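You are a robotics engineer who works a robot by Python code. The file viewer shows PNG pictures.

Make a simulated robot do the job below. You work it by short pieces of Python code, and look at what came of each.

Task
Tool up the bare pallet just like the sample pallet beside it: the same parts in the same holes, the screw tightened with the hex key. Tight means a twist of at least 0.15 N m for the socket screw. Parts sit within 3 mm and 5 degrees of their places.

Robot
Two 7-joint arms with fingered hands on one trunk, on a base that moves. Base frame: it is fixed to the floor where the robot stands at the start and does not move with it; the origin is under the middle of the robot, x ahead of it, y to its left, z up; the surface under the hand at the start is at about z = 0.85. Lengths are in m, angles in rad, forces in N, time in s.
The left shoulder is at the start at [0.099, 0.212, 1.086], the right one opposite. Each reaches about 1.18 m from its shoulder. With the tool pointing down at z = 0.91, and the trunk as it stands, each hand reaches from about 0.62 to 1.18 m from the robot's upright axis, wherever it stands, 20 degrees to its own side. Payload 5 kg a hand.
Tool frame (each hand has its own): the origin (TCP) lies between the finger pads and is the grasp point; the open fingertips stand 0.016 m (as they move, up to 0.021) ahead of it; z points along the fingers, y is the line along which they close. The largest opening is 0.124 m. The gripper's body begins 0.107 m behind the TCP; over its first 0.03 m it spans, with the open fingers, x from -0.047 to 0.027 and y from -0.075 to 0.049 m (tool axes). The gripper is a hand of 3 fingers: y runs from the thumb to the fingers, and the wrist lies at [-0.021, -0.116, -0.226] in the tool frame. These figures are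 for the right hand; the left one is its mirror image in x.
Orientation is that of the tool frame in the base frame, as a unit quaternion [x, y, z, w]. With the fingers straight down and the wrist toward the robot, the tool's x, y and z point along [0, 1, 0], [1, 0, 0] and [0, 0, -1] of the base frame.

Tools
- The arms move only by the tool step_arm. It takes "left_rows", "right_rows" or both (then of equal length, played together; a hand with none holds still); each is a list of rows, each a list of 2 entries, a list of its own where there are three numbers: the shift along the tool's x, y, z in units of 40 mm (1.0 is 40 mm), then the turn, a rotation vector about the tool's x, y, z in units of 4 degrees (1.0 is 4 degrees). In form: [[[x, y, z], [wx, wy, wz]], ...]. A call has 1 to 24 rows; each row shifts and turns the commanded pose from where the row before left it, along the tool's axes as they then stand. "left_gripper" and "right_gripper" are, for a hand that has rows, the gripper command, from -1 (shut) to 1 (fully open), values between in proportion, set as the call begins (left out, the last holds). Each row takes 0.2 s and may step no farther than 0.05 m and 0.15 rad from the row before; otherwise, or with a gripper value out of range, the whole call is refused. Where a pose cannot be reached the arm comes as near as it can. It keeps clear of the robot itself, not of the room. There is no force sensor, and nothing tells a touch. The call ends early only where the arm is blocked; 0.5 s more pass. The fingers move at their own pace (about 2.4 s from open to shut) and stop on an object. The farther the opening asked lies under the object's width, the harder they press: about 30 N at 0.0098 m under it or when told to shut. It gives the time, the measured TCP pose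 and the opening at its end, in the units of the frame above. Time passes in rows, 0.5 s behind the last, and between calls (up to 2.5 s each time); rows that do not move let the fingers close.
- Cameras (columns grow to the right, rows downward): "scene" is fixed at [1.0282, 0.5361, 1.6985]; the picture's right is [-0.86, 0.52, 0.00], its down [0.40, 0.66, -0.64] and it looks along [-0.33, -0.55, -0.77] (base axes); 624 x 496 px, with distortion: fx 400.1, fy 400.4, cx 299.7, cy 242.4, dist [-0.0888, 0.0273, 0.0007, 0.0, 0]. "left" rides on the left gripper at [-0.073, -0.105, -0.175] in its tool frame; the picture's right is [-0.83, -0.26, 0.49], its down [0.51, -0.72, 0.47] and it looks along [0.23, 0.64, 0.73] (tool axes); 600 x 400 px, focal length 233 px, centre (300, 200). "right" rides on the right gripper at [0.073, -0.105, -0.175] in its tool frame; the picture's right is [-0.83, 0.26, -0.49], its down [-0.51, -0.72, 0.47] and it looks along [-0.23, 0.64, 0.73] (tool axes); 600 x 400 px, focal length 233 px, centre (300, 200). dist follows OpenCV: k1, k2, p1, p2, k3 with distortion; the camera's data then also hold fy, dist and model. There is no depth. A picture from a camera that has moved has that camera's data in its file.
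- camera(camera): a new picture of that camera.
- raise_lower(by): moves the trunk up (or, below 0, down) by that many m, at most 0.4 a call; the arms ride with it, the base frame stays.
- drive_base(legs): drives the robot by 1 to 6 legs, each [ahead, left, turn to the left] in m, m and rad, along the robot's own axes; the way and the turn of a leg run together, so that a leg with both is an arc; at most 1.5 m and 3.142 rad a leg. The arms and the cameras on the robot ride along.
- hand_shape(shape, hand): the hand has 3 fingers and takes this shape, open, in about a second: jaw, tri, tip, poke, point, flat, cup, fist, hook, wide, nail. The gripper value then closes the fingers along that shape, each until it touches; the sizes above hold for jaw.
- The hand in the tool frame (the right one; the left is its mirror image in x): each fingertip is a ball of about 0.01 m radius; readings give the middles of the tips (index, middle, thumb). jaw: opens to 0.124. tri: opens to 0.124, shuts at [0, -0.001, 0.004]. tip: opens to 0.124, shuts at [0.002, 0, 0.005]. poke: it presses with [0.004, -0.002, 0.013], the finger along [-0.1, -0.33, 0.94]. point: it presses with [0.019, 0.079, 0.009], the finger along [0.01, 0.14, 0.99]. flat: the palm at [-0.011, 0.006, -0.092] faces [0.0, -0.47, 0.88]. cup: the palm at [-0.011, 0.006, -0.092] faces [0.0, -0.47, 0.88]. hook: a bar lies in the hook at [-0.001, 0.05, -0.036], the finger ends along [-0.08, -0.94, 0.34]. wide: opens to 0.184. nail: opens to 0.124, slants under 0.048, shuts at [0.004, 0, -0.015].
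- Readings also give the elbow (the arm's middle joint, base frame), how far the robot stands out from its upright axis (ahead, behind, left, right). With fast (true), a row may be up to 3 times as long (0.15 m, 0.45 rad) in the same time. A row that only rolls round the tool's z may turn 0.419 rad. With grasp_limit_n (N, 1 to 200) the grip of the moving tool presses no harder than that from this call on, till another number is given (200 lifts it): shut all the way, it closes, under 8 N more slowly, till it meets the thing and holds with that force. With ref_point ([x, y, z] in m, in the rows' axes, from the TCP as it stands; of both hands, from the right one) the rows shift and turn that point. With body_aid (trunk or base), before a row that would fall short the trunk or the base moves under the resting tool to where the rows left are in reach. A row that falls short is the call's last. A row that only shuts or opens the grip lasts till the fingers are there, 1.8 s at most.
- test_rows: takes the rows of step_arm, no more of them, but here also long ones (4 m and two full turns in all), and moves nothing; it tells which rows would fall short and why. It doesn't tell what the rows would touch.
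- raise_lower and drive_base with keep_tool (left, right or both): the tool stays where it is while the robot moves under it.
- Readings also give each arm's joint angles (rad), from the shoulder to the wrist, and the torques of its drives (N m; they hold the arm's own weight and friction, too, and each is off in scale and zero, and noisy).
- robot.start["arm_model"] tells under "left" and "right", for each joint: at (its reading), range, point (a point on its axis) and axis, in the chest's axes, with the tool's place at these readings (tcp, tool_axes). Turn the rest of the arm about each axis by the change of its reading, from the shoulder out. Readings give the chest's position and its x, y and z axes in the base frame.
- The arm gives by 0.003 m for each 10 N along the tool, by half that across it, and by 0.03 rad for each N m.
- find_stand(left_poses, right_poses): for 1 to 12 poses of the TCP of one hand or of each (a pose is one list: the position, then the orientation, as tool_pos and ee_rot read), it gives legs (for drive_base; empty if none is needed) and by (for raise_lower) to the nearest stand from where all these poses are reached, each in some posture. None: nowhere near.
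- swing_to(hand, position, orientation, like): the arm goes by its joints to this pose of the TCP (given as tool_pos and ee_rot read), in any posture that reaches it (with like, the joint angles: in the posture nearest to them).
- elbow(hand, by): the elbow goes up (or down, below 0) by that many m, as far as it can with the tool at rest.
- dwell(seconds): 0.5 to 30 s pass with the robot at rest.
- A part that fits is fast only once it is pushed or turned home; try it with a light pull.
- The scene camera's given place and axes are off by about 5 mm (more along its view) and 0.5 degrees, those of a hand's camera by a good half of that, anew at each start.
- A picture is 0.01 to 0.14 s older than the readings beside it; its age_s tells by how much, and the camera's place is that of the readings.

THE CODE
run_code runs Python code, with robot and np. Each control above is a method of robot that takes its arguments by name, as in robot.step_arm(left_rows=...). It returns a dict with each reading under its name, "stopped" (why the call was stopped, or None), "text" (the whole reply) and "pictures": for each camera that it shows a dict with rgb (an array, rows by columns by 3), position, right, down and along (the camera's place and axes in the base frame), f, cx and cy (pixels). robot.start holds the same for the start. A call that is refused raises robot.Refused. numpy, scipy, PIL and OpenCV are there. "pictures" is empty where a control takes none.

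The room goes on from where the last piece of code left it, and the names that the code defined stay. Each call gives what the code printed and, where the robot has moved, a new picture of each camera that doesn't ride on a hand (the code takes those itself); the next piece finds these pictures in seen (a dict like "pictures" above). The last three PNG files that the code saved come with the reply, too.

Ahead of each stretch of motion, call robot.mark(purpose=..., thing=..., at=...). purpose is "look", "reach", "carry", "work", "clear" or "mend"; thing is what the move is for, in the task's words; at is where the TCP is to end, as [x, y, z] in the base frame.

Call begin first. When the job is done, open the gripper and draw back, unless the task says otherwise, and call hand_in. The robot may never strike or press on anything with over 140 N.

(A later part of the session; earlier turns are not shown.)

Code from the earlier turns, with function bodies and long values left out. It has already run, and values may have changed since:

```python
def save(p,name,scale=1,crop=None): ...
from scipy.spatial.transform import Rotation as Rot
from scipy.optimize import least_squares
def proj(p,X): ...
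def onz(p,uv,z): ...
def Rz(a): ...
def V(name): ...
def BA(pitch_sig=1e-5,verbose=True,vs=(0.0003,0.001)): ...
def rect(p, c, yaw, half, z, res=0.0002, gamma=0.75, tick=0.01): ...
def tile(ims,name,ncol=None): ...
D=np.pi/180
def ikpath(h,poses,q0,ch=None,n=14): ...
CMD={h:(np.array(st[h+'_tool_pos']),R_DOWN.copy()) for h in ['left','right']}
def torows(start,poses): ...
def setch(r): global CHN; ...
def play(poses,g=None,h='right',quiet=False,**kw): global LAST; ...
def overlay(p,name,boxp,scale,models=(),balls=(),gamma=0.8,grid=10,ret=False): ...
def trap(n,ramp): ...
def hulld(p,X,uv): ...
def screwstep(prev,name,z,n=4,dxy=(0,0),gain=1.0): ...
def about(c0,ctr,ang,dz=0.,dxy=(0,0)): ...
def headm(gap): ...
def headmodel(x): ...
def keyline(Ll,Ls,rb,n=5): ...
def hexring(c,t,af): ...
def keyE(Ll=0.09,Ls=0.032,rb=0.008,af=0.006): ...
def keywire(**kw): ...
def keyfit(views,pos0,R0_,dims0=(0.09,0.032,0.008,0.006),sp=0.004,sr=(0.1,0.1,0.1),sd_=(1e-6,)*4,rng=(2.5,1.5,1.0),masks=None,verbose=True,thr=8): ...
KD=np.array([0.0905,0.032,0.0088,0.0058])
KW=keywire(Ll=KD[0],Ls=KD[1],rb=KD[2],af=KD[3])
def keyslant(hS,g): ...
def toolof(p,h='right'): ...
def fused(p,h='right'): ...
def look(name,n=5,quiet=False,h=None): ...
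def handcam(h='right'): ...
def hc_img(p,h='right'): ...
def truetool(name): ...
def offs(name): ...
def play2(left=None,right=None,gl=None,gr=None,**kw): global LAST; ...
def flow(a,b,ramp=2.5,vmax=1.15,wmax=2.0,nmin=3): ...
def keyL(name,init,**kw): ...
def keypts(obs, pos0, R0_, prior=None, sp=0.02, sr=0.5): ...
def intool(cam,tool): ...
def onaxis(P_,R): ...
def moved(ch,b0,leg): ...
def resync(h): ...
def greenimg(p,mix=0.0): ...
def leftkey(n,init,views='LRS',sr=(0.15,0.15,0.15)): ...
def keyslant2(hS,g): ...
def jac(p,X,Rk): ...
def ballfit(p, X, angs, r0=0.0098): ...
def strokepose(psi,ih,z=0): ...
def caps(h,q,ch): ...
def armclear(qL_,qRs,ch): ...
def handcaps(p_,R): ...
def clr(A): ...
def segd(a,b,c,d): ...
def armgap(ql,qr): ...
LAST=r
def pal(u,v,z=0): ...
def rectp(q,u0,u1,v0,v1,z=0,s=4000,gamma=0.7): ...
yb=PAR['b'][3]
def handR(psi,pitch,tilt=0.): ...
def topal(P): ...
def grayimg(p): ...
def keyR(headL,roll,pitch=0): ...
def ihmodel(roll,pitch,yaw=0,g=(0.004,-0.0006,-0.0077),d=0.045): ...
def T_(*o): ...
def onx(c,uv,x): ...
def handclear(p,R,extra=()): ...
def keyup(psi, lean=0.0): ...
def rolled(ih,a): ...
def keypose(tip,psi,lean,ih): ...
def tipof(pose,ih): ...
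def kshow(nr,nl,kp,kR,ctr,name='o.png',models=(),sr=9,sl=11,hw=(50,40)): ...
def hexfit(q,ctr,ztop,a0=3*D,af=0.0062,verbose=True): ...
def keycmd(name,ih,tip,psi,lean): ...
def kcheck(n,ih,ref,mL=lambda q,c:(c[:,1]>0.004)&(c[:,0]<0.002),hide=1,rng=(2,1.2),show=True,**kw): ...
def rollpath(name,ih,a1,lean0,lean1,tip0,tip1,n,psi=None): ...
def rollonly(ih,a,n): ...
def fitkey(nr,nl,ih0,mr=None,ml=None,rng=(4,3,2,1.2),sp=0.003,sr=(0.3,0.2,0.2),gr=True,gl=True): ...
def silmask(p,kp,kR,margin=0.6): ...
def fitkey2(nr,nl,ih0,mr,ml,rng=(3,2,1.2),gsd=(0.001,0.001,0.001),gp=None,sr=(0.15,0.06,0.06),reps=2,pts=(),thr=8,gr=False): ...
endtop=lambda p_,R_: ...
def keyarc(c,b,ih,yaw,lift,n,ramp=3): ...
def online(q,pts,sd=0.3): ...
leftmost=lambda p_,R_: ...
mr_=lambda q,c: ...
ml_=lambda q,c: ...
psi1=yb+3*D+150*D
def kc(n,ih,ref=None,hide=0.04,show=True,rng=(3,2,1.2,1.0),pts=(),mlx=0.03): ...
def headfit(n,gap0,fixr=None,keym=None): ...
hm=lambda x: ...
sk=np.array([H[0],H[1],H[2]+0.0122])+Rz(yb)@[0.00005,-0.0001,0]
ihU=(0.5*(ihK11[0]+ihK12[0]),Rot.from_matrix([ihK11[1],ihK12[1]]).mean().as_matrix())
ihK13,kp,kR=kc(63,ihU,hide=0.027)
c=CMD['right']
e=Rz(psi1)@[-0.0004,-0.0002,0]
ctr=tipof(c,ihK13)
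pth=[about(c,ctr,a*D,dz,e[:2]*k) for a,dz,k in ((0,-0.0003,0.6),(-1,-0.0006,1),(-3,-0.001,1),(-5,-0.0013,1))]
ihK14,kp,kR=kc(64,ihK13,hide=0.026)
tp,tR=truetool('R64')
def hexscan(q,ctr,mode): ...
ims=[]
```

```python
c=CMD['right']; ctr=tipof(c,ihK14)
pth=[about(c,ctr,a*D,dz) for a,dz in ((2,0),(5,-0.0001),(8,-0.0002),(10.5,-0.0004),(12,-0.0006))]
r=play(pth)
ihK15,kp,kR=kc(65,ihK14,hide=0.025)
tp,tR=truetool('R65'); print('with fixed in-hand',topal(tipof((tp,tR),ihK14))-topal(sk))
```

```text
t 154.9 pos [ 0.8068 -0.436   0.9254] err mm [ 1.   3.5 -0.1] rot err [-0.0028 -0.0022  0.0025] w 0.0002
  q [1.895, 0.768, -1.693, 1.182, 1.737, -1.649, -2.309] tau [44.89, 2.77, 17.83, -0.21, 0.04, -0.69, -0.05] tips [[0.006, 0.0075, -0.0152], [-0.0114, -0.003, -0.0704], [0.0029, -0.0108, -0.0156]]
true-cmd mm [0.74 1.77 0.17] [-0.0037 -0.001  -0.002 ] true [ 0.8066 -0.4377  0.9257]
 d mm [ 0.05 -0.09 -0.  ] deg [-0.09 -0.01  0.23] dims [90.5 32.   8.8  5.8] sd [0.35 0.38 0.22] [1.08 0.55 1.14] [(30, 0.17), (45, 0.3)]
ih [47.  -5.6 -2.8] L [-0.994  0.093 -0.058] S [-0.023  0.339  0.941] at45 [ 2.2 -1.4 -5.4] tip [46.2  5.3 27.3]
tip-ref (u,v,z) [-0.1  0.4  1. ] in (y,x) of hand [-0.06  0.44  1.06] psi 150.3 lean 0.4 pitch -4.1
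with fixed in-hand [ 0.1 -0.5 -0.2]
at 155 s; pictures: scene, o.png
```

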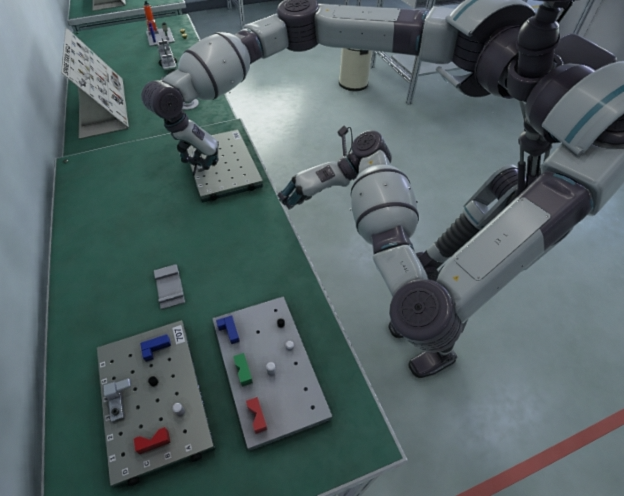

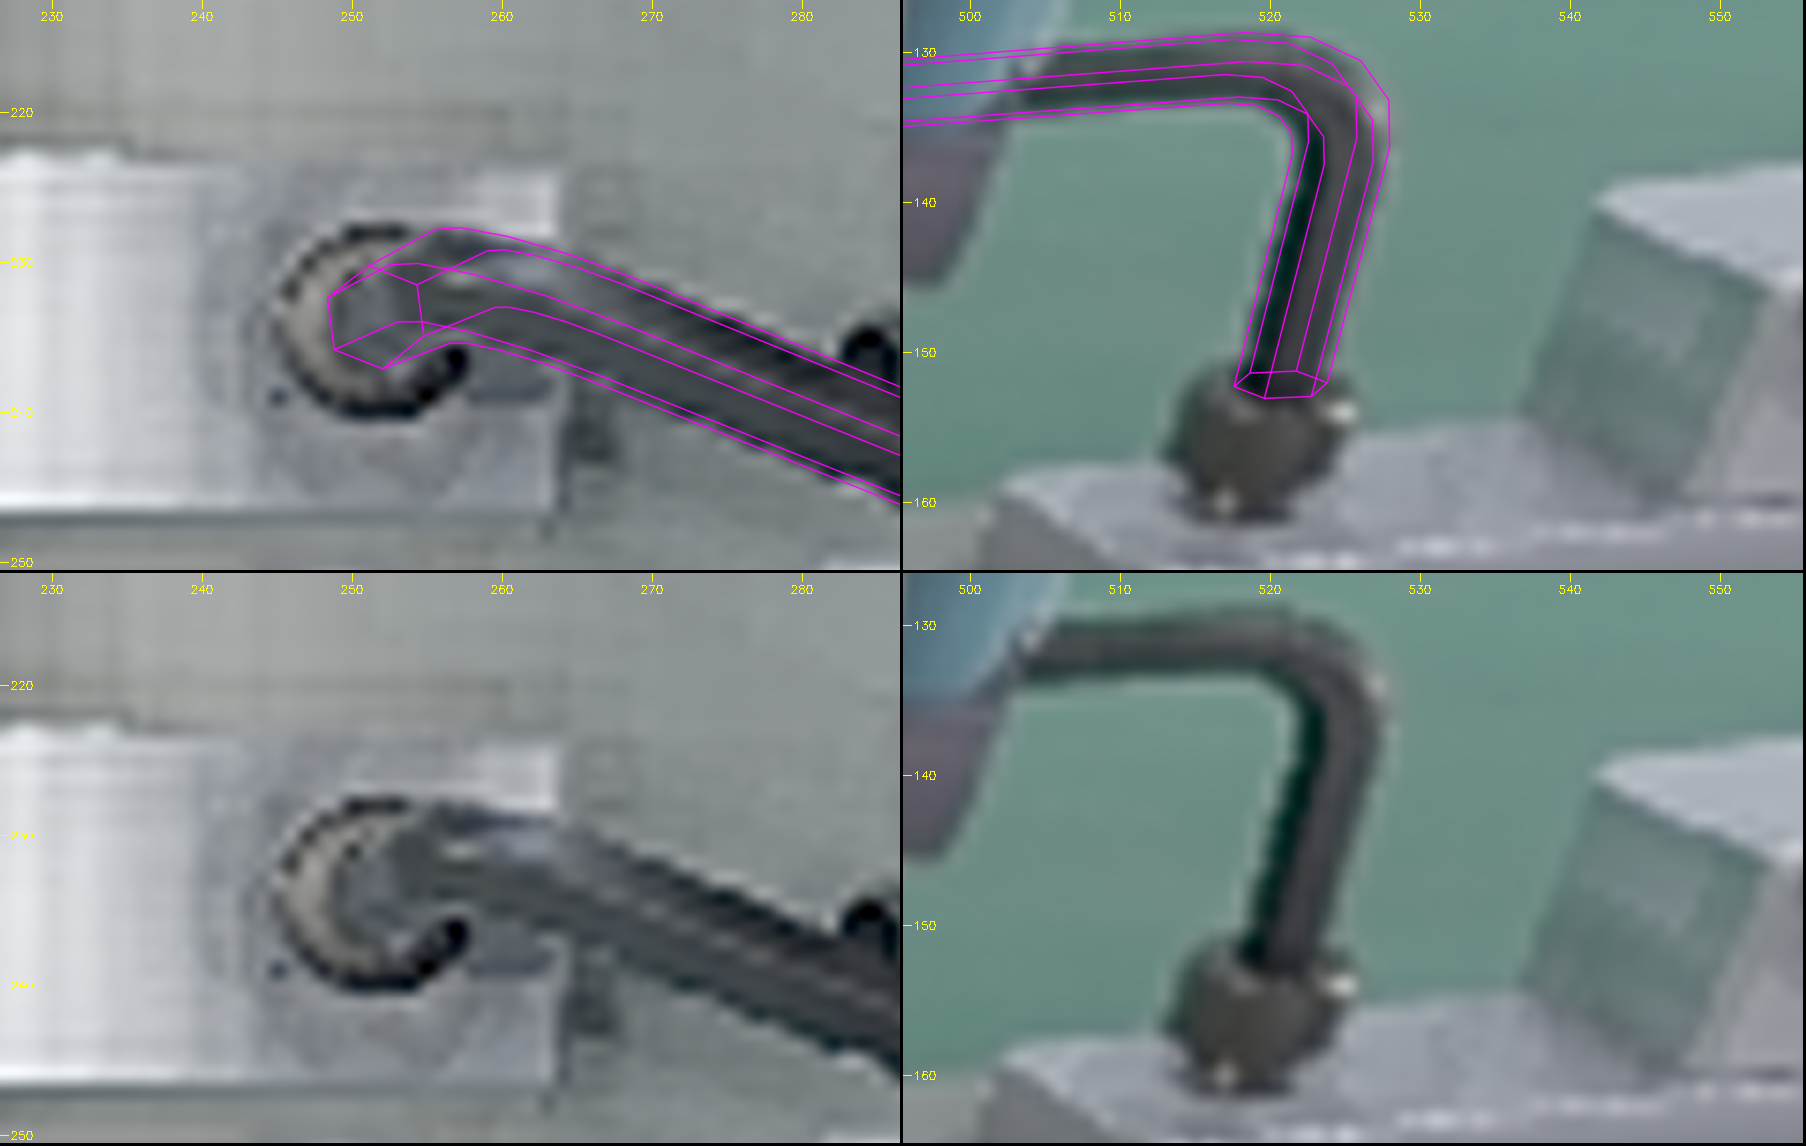

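```python
c=CMD['right']; ps_=150*D; e=Rz(ps_)@[0,-0.0011,0]
pth=[(c[0]+e*k+[0,0,dz],c[1]) for k,dz in ((0.6,0),(1,0),(1,-0.0005),(1,-0.0011),(1,-0.0017))]
r=play(pth)
ihK16,kp,kR=kc(66,ihK15,hide=0.025)
tp,tR=truetool('R66'); print('with fixed in-hand',topal(tipof((tp,tR),ihK15))-topal(sk))
```

```text
t 156.0 pos [ 0.8066 -0.4377  0.9258] err mm [0.2 0.9 2. ] rot err [-0.0006 -0.0016 -0.    ] w 0.0002
  q [1.894, 0.766, -1.691, 1.18, 1.737, -1.649, -2.307] tau [45.76, 1.59, 18.63, 0.21, 0.17, -0.51, -0.09] tips [[0.006, 0.0075, -0.0152], [-0.0114, -0.003, -0.0704], [0.0029, -0.0108, -0.0156]]
true-cmd mm [0.44 1.07 0.89] [-0.0009 -0.0004 -0.0016] true [ 0.8068 -0.4375  0.9247]
 d mm [ 0.01 -0.01  0.01] deg [ 0.14 -0.01 -0.01] dims [90.5 32.   8.8  5.8] sd [0.35 0.37 0.24] [1.09 0.59 1.2 ] [(30, 0.24), (43, 0.26)]
ih [46.9 -5.5 -2.8] L [-0.994  0.088 -0.068] S [-0.034  0.344  0.938] at45 [ 2.2 -1.5 -5.8] tip [45.8  5.5 27.2]
tip-ref (u,v,z) [ 0.  -0.4 -0.1] in (y,x) of hand [ 0.09 -0.33 -0.11] psi 150.2 lean 0.1 pitch -3.3
with fixed in-hand [0.1 0.1 0. ]
at 156 s; pictures: scene, o.png
```

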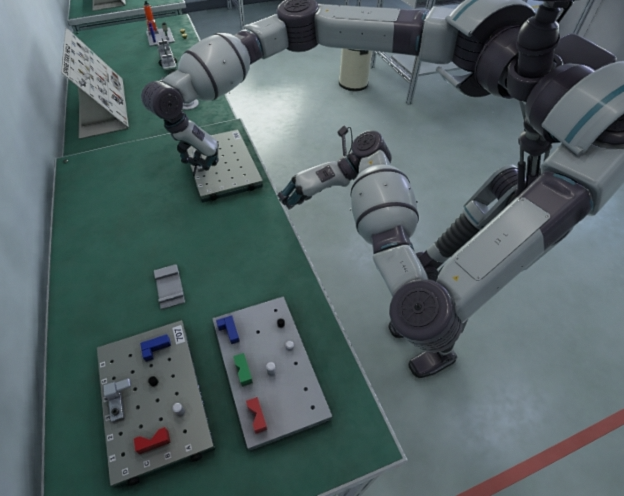

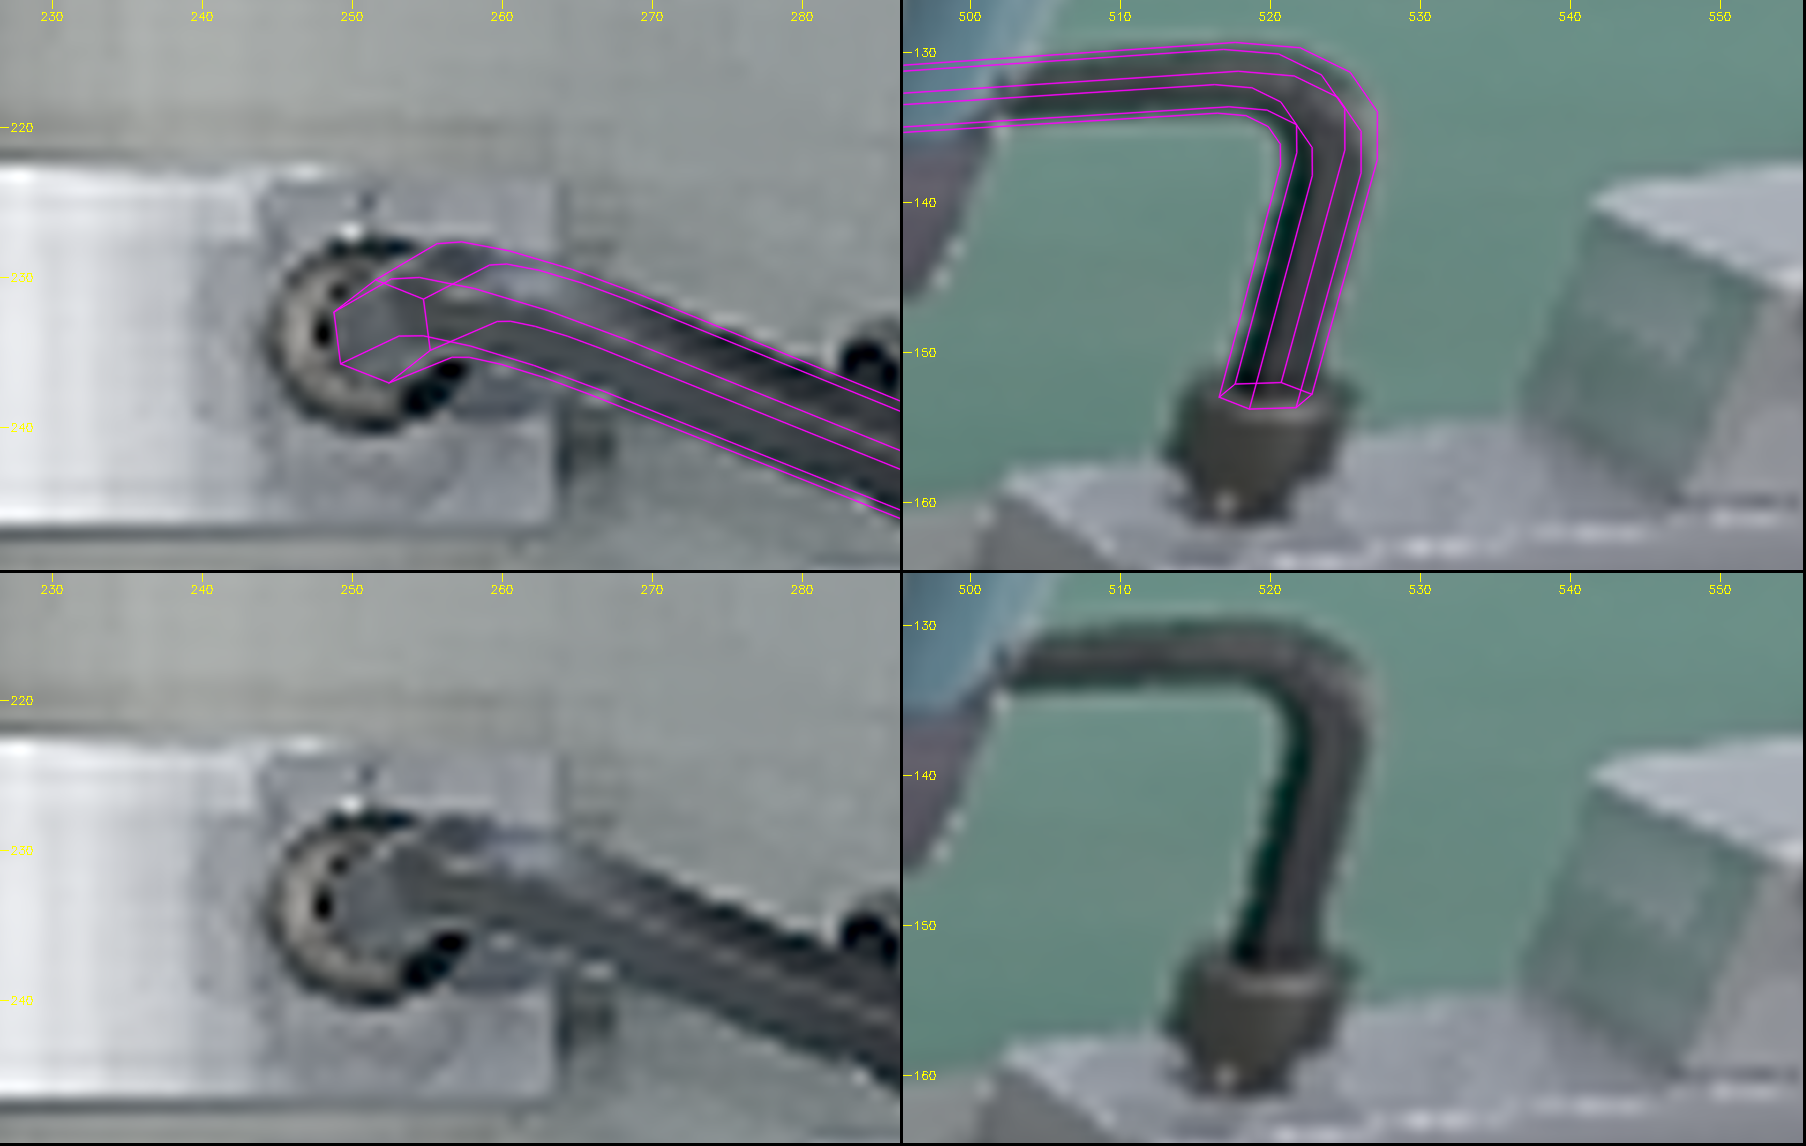

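```python
c=CMD['right']; ctr=tipof(c,ihK16); axy=Rz(ps_)@[1,0,0]
sgn=1 if (Rot.from_rotvec(axy*0.05).as_matrix()@kR[:,0])[2]>kR[2,0] else -1
pth=[]
for a,dz in ((0.5,-0.0007),(1.3,-0.0017),(2.2,-0.0029),(2.8,-0.004)):
    Q=Rot.from_rotvec(axy*sgn*a*D).as_matrix(); pth.append((ctr+Q@(c[0]-ctr)+[0,0,dz],Q@c[1]))
r=play(pth)
ihK17,kp,kR=kc(67,ihK16,hide=0.023)
tp,tR=truetool('R67'); print('with fixed in-hand',topal(tipof((tp,tR),ihK16))-topal(sk))
```

```text
t 157.0 pos [ 0.8053 -0.4377  0.9222] err mm [-0.5  1.9  0. ] rot err [-0.0051 -0.001  -0.0004] w 0.0002
  q [1.883, 0.785, -1.672, 1.187, 1.754, -1.63, -2.328] tau [43.36, 4.56, 17.23, -0.58, -0.12, -0.86, -0.02] tips [[0.006, 0.0075, -0.0152], [-0.0114, -0.003, -0.0704], [0.0023, -0.0103, -0.0154]]
true-cmd mm [0.36 1.3  0.88] [-0.0049  0.0011 -0.0022] true [ 0.8062 -0.4383  0.923 ]
 d mm [ 0.04 -0.05 -0.01] deg [ 0.02 -0.02  0.16] dims [90.5 32.   8.8  5.8] sd [0.4  0.41 0.25] [1.08 0.58 1.35] [(30, 0.2), (38, 0.3)]
ih [46.7 -5.8 -3.3] L [-0.994  0.097 -0.048] S [-0.011  0.344  0.939] at45 [ 1.9 -1.4 -5.5] tip [46.3  5.2 26.7]
tip-ref (u,v,z) [-0.2  0.1 -3.3] in (y,x) of hand [ 0.16  0.07 -3.3 ] psi 150.3 lean 0.0 pitch -2.0
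with fixed in-hand [-0.1 -0.4 -3.9]
at 157 s; pictures: scene, o.png
```

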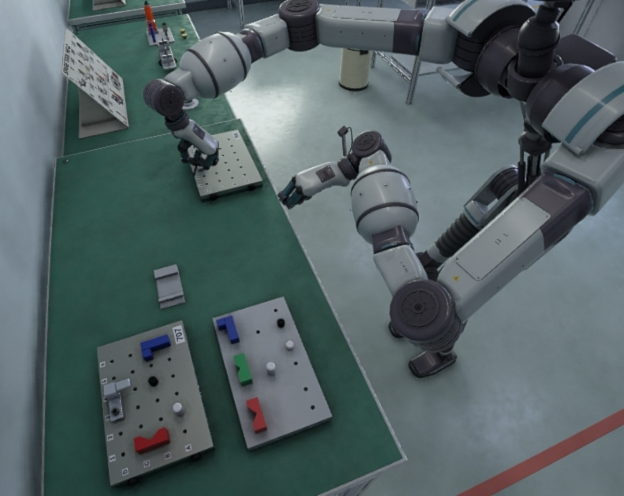

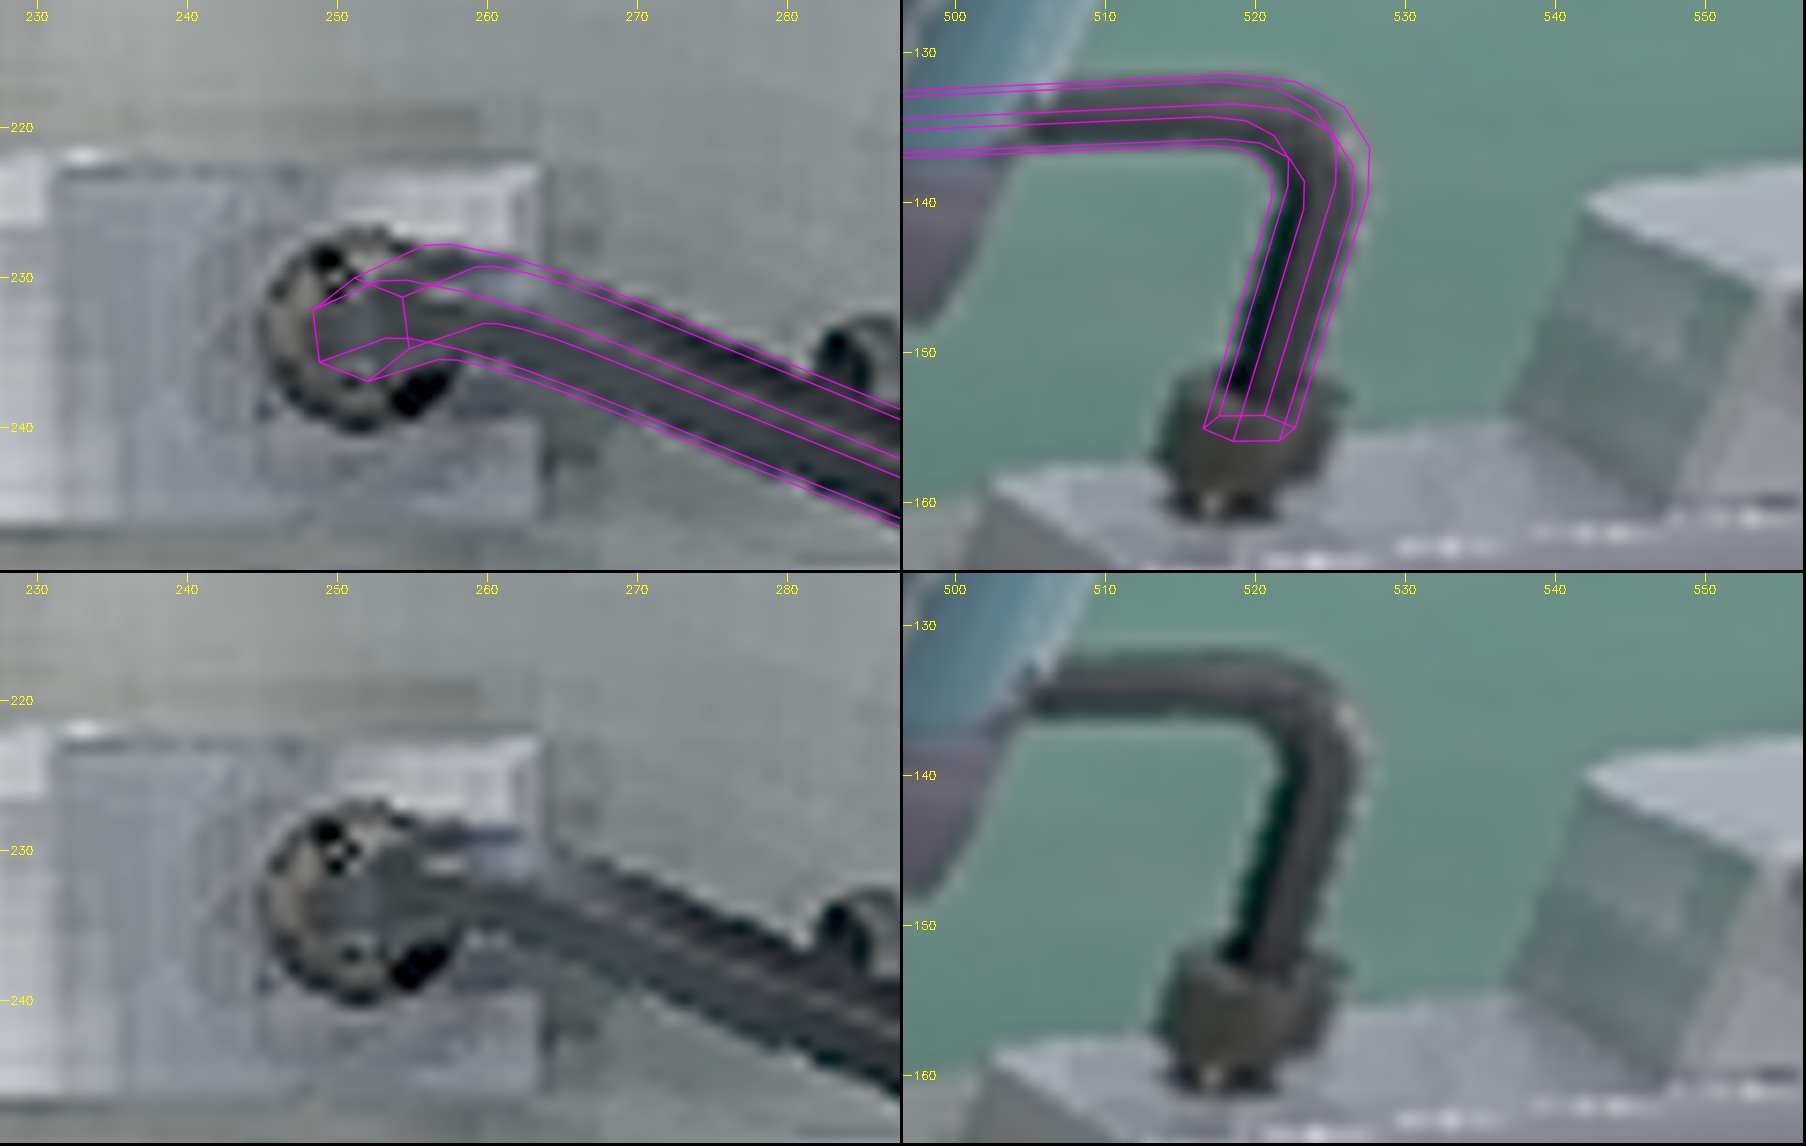

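```python
def stroke(c,ctr,ang,dz,dxy=(0,0),step=8.2,ramp=2.5):
    n=int(np.ceil(abs(ang)/D/step+ramp-0.4))
    while True:
        vs=trap(n,ramp)
        if np.diff(np.r_[0,vs]).max()*abs(ang)<=step*D: break
        n+=1
    return [about(c,ctr,ang*v,dz*v,np.array(dxy)*min(1,3*v)) for v in vs]
c=CMD['right']; off=offs('R67')
ctr=sk-off*np.array([0.5,0.5,0])
full=[about(c,ctr,-a*D,-0.004*a/290) for a in np.arange(12,301,12.5)]
print([(int(150-a),handclear(*s_)[0]) for a,s_ in zip(np.arange(12,301,12.5),full)])
print(robot.test_rows(right_rows=torows(c,full))['text'][:400])
print([q_.round(2).tolist() for q_,e in ikpath('right',full,np.array(LAST['right_joint angles']),CHN)][-4:])
tp,tR=truetool('R67'); tipc=tipof(c,ihK17); print('cmd tip',topal(tipc)-topal(sk))
ctr=tipc.copy(); mean_off=np.array([0.0002,0.0009,0])
pth=stroke(c,ctr,-100*D,-0.0007,dxy=(sk-mean_off-tipc)[:2]); print(len(pth),(sk-mean_off-tipc)[:2])
robot.mark(purpose='work',thing='socket screw',at=[float(x) for x in pth[-1][0]])
r=play(pth)
ihK18,kp,kR=kc(68,ihK17,hide=0.022,mlx=0.025)
x68=headfit(68,0.0038,keym=(kp,kR))
```

```text
true-cmd mm [0.36 1.3  0.88] [-0.0049  0.0011 -0.0022] true [ 0.8062 -0.4383  0.923 ]
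[(138, 0.037), (125, 0.0361), (113, 0.0356), (100, 0.0355), (88, 0.0359), (75, 0.0346), (63, 0.0291), (50, 0.024), (38, 0.0198), (25, 0.0162), (13, 0.0137), (0, 0.0087), (-12, 0.0062), (-24, 0.0054), (-37, 0.0035), (-49, 0.0033), (-62, 0.0031), (-74, 0.0033), (-87, 0.0038), (-99, 0.0036), (-112, 0.0058), (-124, 0.0135), (-137, 0.023), (-149, 0.0328)]
every row is in reach
right fingertips at the last pose, as now bent (base frame): [[0.75, -0.448, 0.929], [0.733, -0.433, 0.985], [0.764, -0.437, 0.936]]
[[1.71, 1.05, -1.44, 1.61, 1.21, -1.66, 2.41], [1.7, 1.01, -1.44, 1.59, 1.25, -1.72, 2.63], [1.7, 0.97, -1.43, 1.55, 1.3, -1.76, 2.85], [1.68, 0.93, -1.38, 1.5, 1.34, -1.8, 3.0]]
cmd tip [-0.2  1.3 -4.4]
15 [0.0002 0.0003]
t 160.3 pos [ 0.8173 -0.5116  0.9219] err mm [-0.8 -0.4  0.4] rot err [ 0.0044  0.0023 -0.0008] w 0.0002
  q [1.841, 0.855, -1.625, 1.009, 1.84, -1.246, -0.887] tau [41.88, 3.11, 17.11, 1.27, 0.87, -0.2, -0.01] tips [[0.006, 0.0075, -0.0152], [-0.0114, -0.003, -0.0704], [0.0028, -0.011, -0.0164]]
true-cmd mm [ 0.07 -0.04  0.36] [0.0025 0.0025 0.0005] true [ 0.8182 -0.5112  0.9218]
 d mm [ 0.06  0.21 -0.01] deg [-0.02  0.09 -0.3 ] dims [90.5 32.   8.8  5.8] sd [1.11 0.86 0.18] [0.76 0.53 2.26] [(24, 0.25), (40, 0.29)]
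ih [46.4 -5.5 -3.7] L [-0.996  0.075 -0.048] S [-0.02   0.343  0.939] at45 [ 1.5 -2.1 -5.8] tip [45.7  5.5 26.4]
tip-ref (u,v,z) [ 0.7  0.9 -4.4] in (y,x) of hand [-0.44 -1.04 -4.38] psi 49.3 lean 0.0 pitch -1.5
68 head (u,v,gap) [0.1 0.1 3.6] r 6.37
at 160 s; pictures: scene, o.png
```

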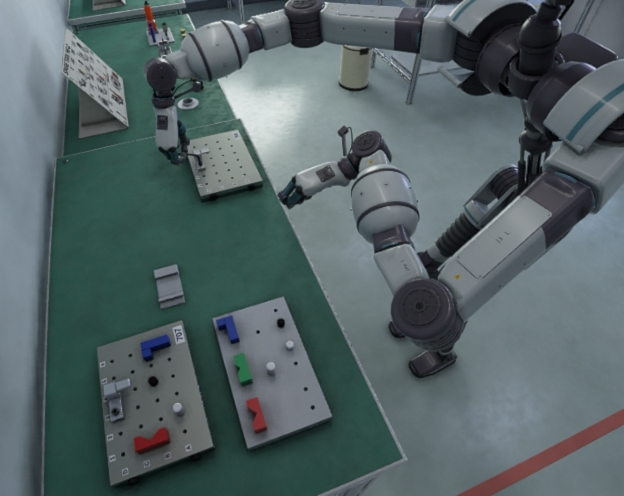

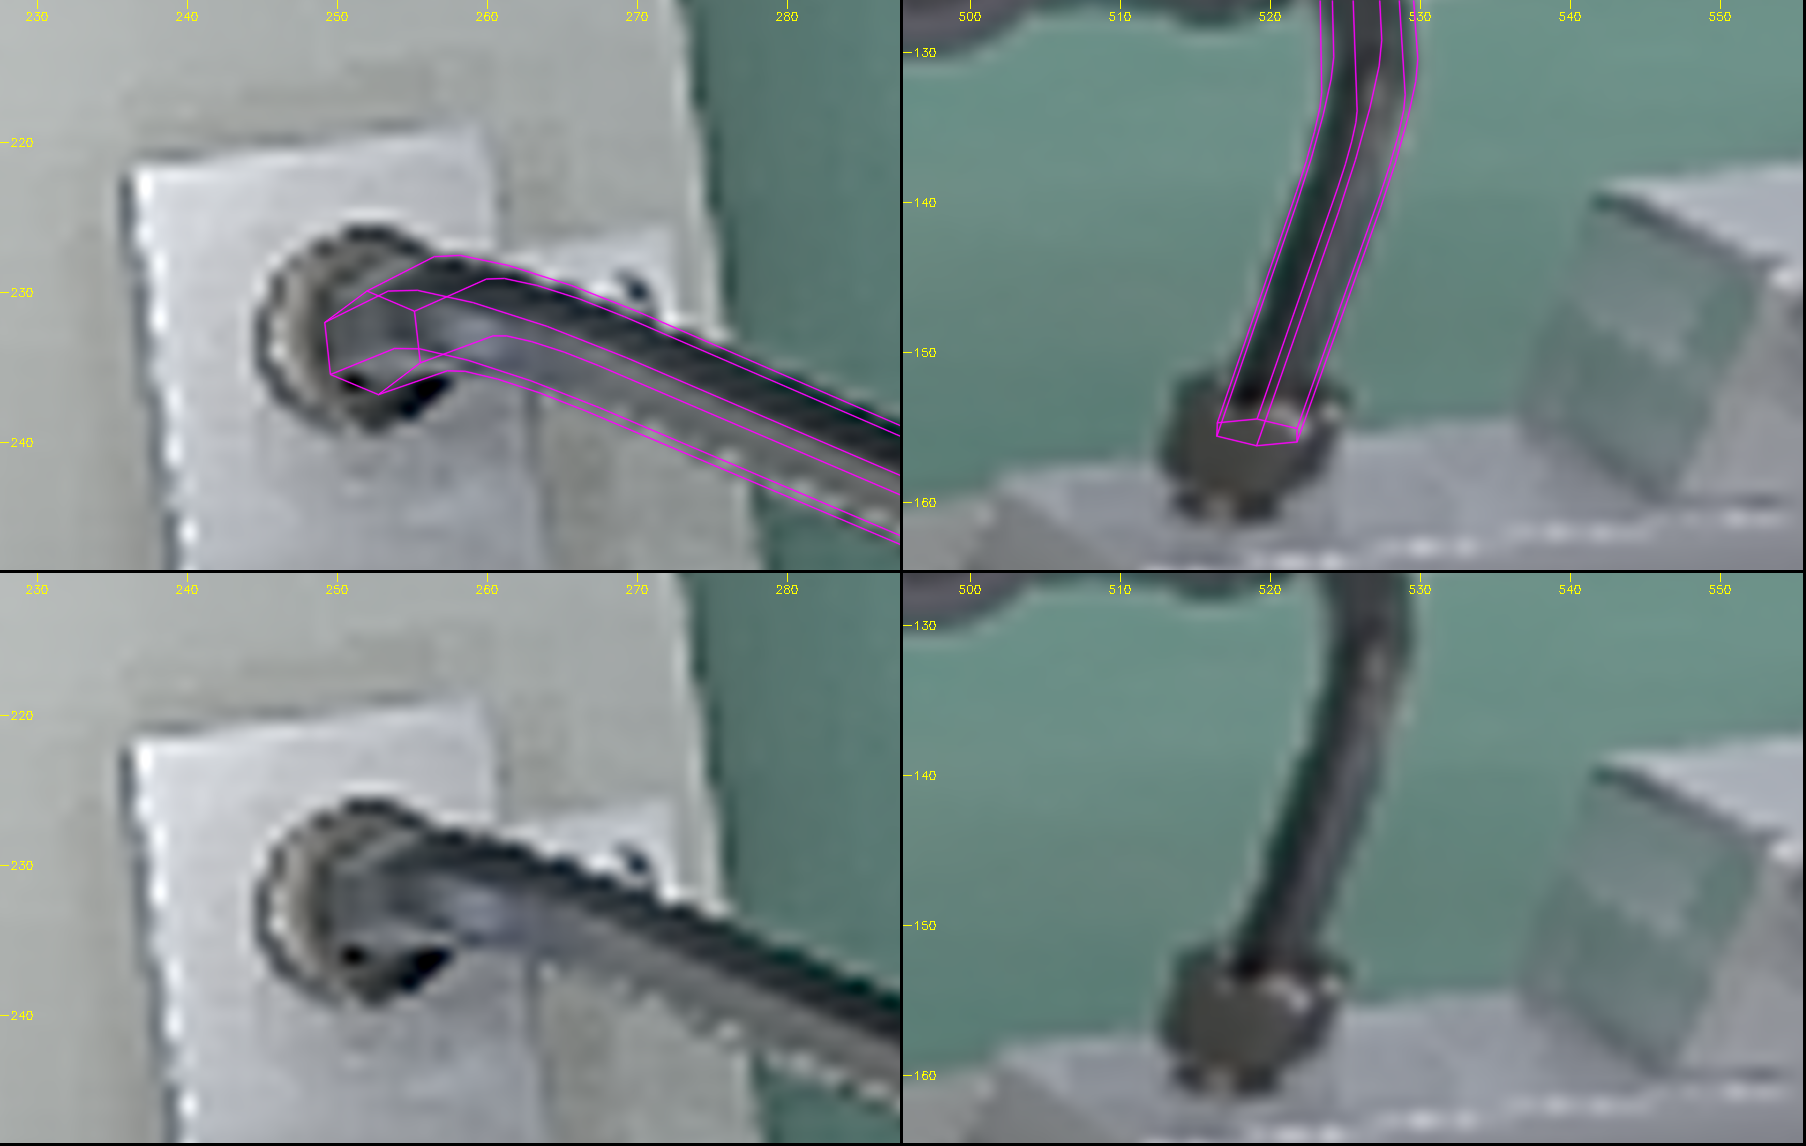

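```python
c=CMD['right']; ctr=tipof(c,ihK17); print(topal(ctr)-topal(sk))
pth=stroke(c,ctr,-190*D,-0.0011,dxy=(sk-np.array([0,0.0003,0])-ctr)[:2],step=8.5); print(len(pth),min(handclear(*s_) for s_ in pth))
robot.mark(purpose='work',thing='socket screw',at=[float(x) for x in pth[-1][0]])
r=play(pth)
look('R69'); look('L69'); BA(vs=(0.0008,0.002),verbose=False); offs('R69')
tp,tR=truetool('R69'); kp,kR=tp+tR@ihK17[0],tR@ihK17[1]
kshow('R69','L69',kp,kR,sk+[0,0,0.008],hw=(40,40),sr=11); save(V('L69'),'l.png',2)
```

```text
[ 0.   0.9 -5.1]
25 (0.0047, 3, 2)
t 166.1 pos [ 0.7528 -0.4408  0.9209] err mm [1.  2.2 0.5] rot err [-0.0015  0.0004  0.0044] w 0.0002
  q [1.955, 0.96, -1.784, 1.545, 1.459, -1.62, 2.932] tau [38.05, 1.68, 19.41, -0.79, -0.86, -0.23, -0.04] tips [[0.0062, 0.0074, -0.0137], [-0.0114, -0.003, -0.0704], [0.003, -0.0124, -0.015]]
R69 11 bA5 bA6 bB4 bB5 bB6 bC3 bC5 bC6 bD2 bD5 bD6 r 0.0039
L69 10 bA1 bA2 bB1 bB2 bB3 bC1 bC2 bC3 bC4 bD2 r 0.0037
true-cmd mm [0.73 0.96 0.9 ] [-0.0017 -0.0002  0.0024] true [ 0.7525 -0.442   0.9213]
at 166 s; pictures: scene, o.png, l.png
```

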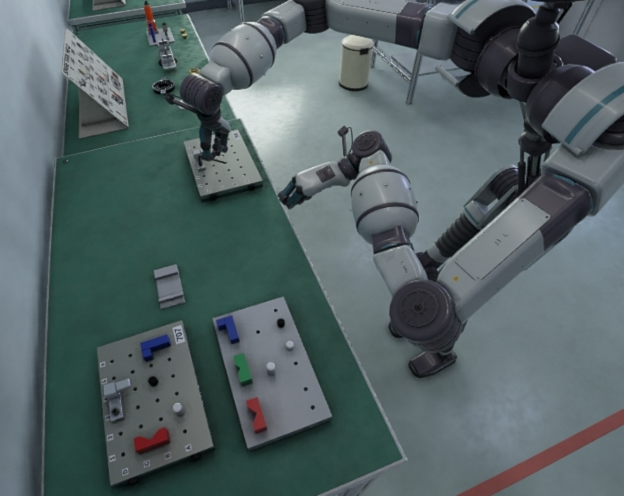

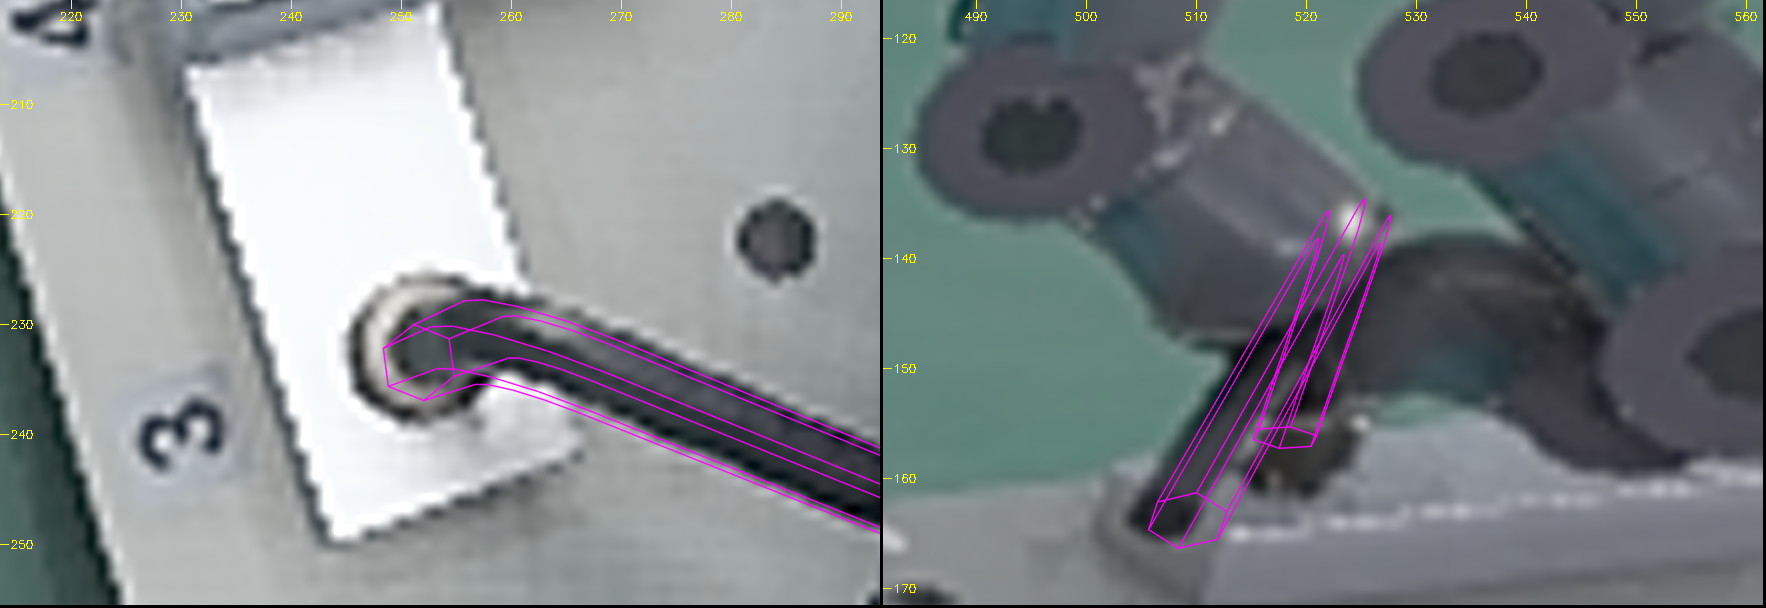

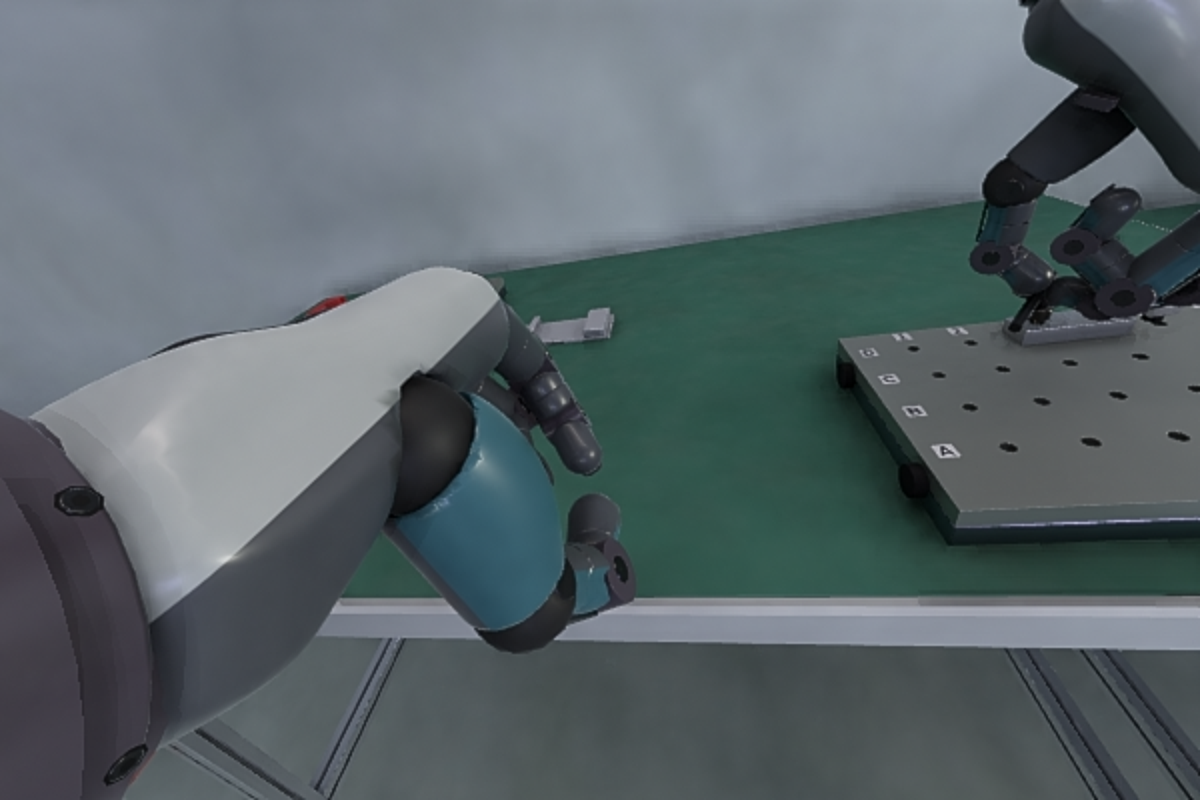

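```python
tile([overlay(V(n),'',[280,215,335,270],11,gamma=0.5,ret=True) for n in ('R60','R68','R69')],'o2.png')
qL=V('L69'); qR_=V('R69')
insock=lambda p_,R_:(p_+(KD[1]-0.002)*R_[:,1]-sk)[:2]/0.0002
endpt=lambda p_,R_:(proj(qL,np.array([p_+KD[0]*R_[:,0]]))[0]-[506.6,163.0])/0.4
ihK19,kp,kR=fitkey2('R69','L69',ihK17,lambda q,c:(c[:,0]<0.036)&(c[:,0]>0.006),lambda q,c:(c[:,0]>0.06)&(c[:,0]<0.088)&(q[:,0]<proj(qL,c@(tR@ihK17[1]).T+tp+tR@ihK17[0])[:,0]-2),gsd=(0.001,0.002,0.002),sr=(0.05,0.06,0.06),pts=[insock,endpt])
print(topal(kp+KD[1]*kR[:,1])-topal(sk),np.degrees(np.arctan2(kR[1,0],kR[0,0]))+90,np.degrees(np.arcsin(kR[2,0])))
tile([overlay(V('R69'),'',[235,205,335,275],9,models=[(KW,kp,kR)],gamma=0.55,ret=True),overlay(V('L69'),'',[490,125,550,172],15,models=[headm(2.6)],gamma=0.5,ret=True)],'o.png')
```

```text
d mm [-0.01  0.04  0.01] deg [-0.02  0.01 -0.03] dims [90.5 32.   8.8  5.8] sd [0.44 1.46 0.32] [0.71 0.35 0.89] [(32, 0.19), (16, 0.1)]
ih [46.9 -4.8 -3.8] L [-0.997  0.064 -0.039] S [-0.015  0.342  0.94 ] at45 [ 2.1 -1.9 -5.6] tip [46.5  6.1 26.3]
[ 0.1  0.1 -5.1] 218.62384092026224 -1.629092638978766
at 166 s; pictures: o2.png, o.png
```

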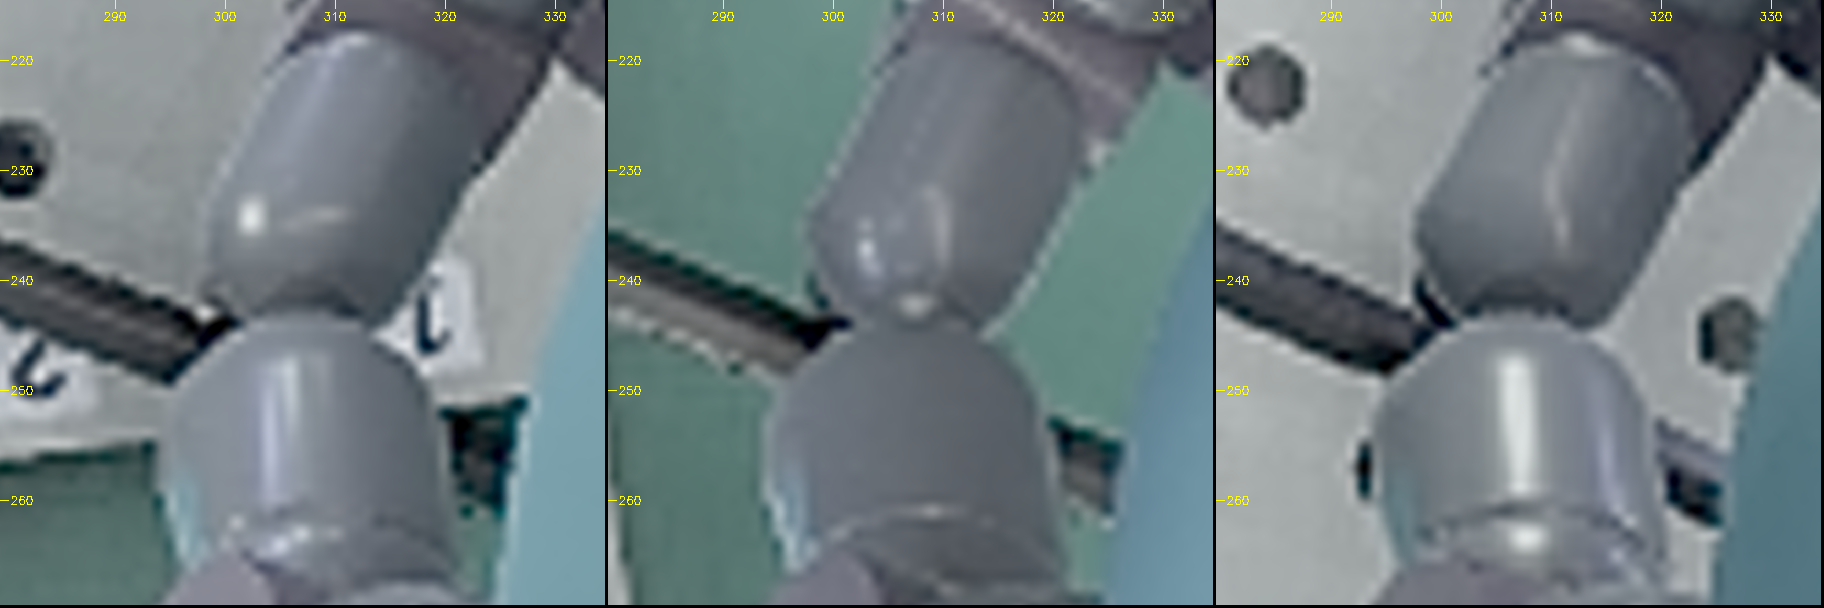

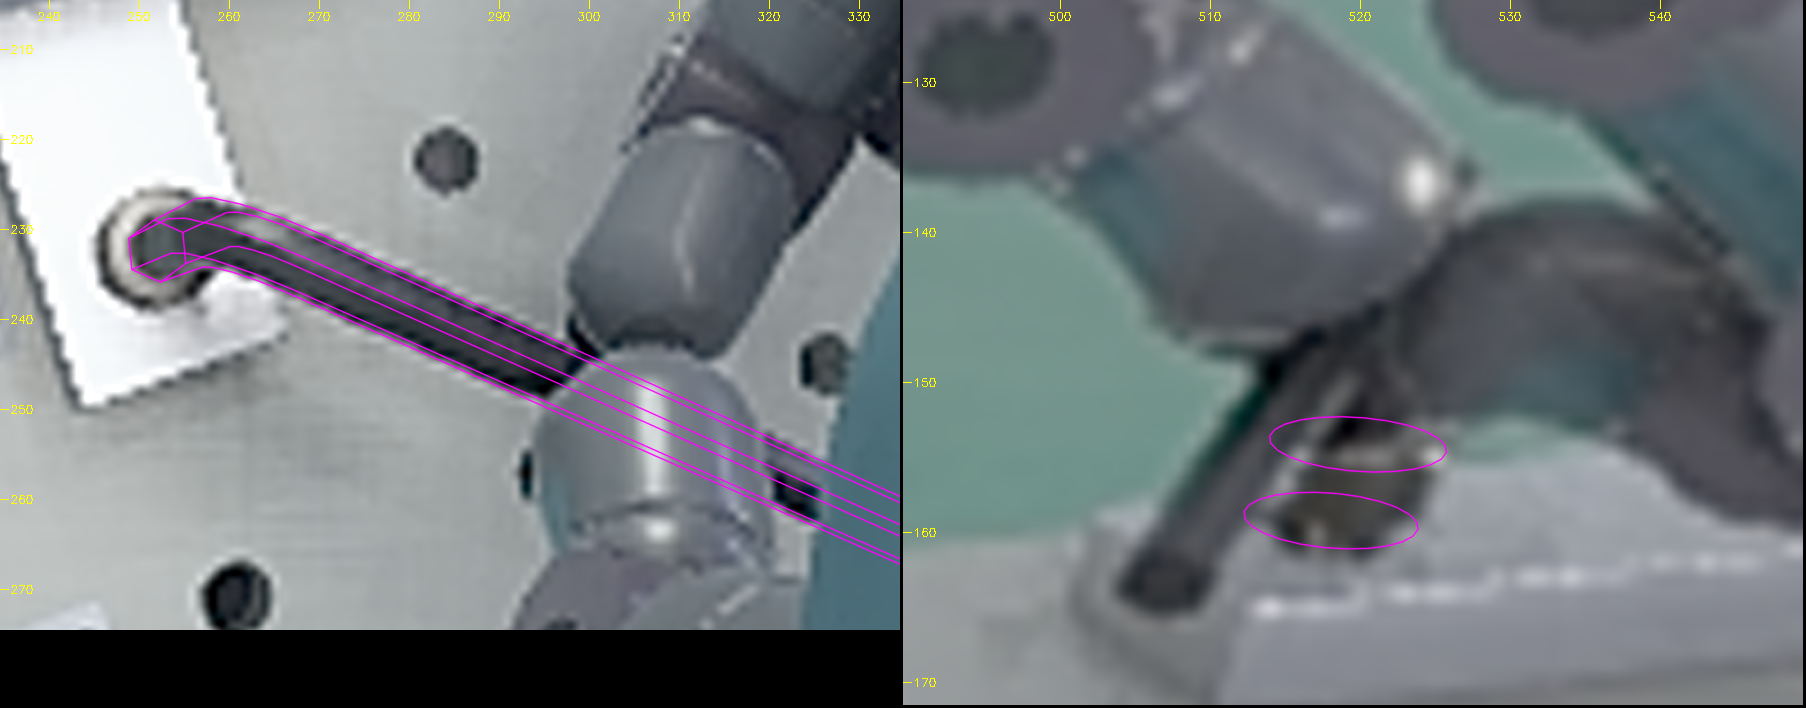

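```python
c=CMD['right']; ctr=tipof(c,ihK19)
pth=[about(c,ctr,a*D,dz) for a,dz in ((2,0.0005),(3.5,0.002),(4,0.0045),(4,0.007),(4,0.0085))]
robot.mark(purpose='work',thing='socket screw',at=[float(x) for x in pth[-1][0]])
r=play(pth)
look('R70',quiet=True); look('L70',quiet=True); BA(vs=(0.0008,0.002),verbose=False); offs('R70')
tp,tR=truetool('R70'); kp,kR=tp+tR@ihK19[0],tR@ihK19[1]; print(topal(tipof((tp,tR),ihK19))-topal(sk))
tile([overlay(V('R70'),'',[235,205,335,275],9,models=[(KW,kp,kR)],gamma=0.55,ret=True),overlay(V('L70'),'',[490,122,550,169],15,models=[headm(2.6),(KW,kp,kR)],gamma=0.5,ret=True)],'o.png')
```

```text
t 167.6 pos [ 0.7513 -0.4444  0.9286] err mm [ 2.1  0.7 -0.3] rot err [-0.0029 -0.0012  0.0023] w 0.0002
  q [1.979, 0.97, -1.803, 1.559, 1.45, -1.614, 2.864] tau [38.65, -0.09, 20.01, -0.12, -0.34, -0.43, -0.17] tips [[0.0062, 0.0074, -0.0137], [-0.0114, -0.003, -0.0704], [0.003, -0.0124, -0.015]]
true-cmd mm [ 2.23 -0.34 -0.12] [-0.0031 -0.0013  0.0018] true [ 0.7515 -0.4455  0.9287]
[1.8 1.2 2.5]
at 168 s; pictures: scene, o.png
```

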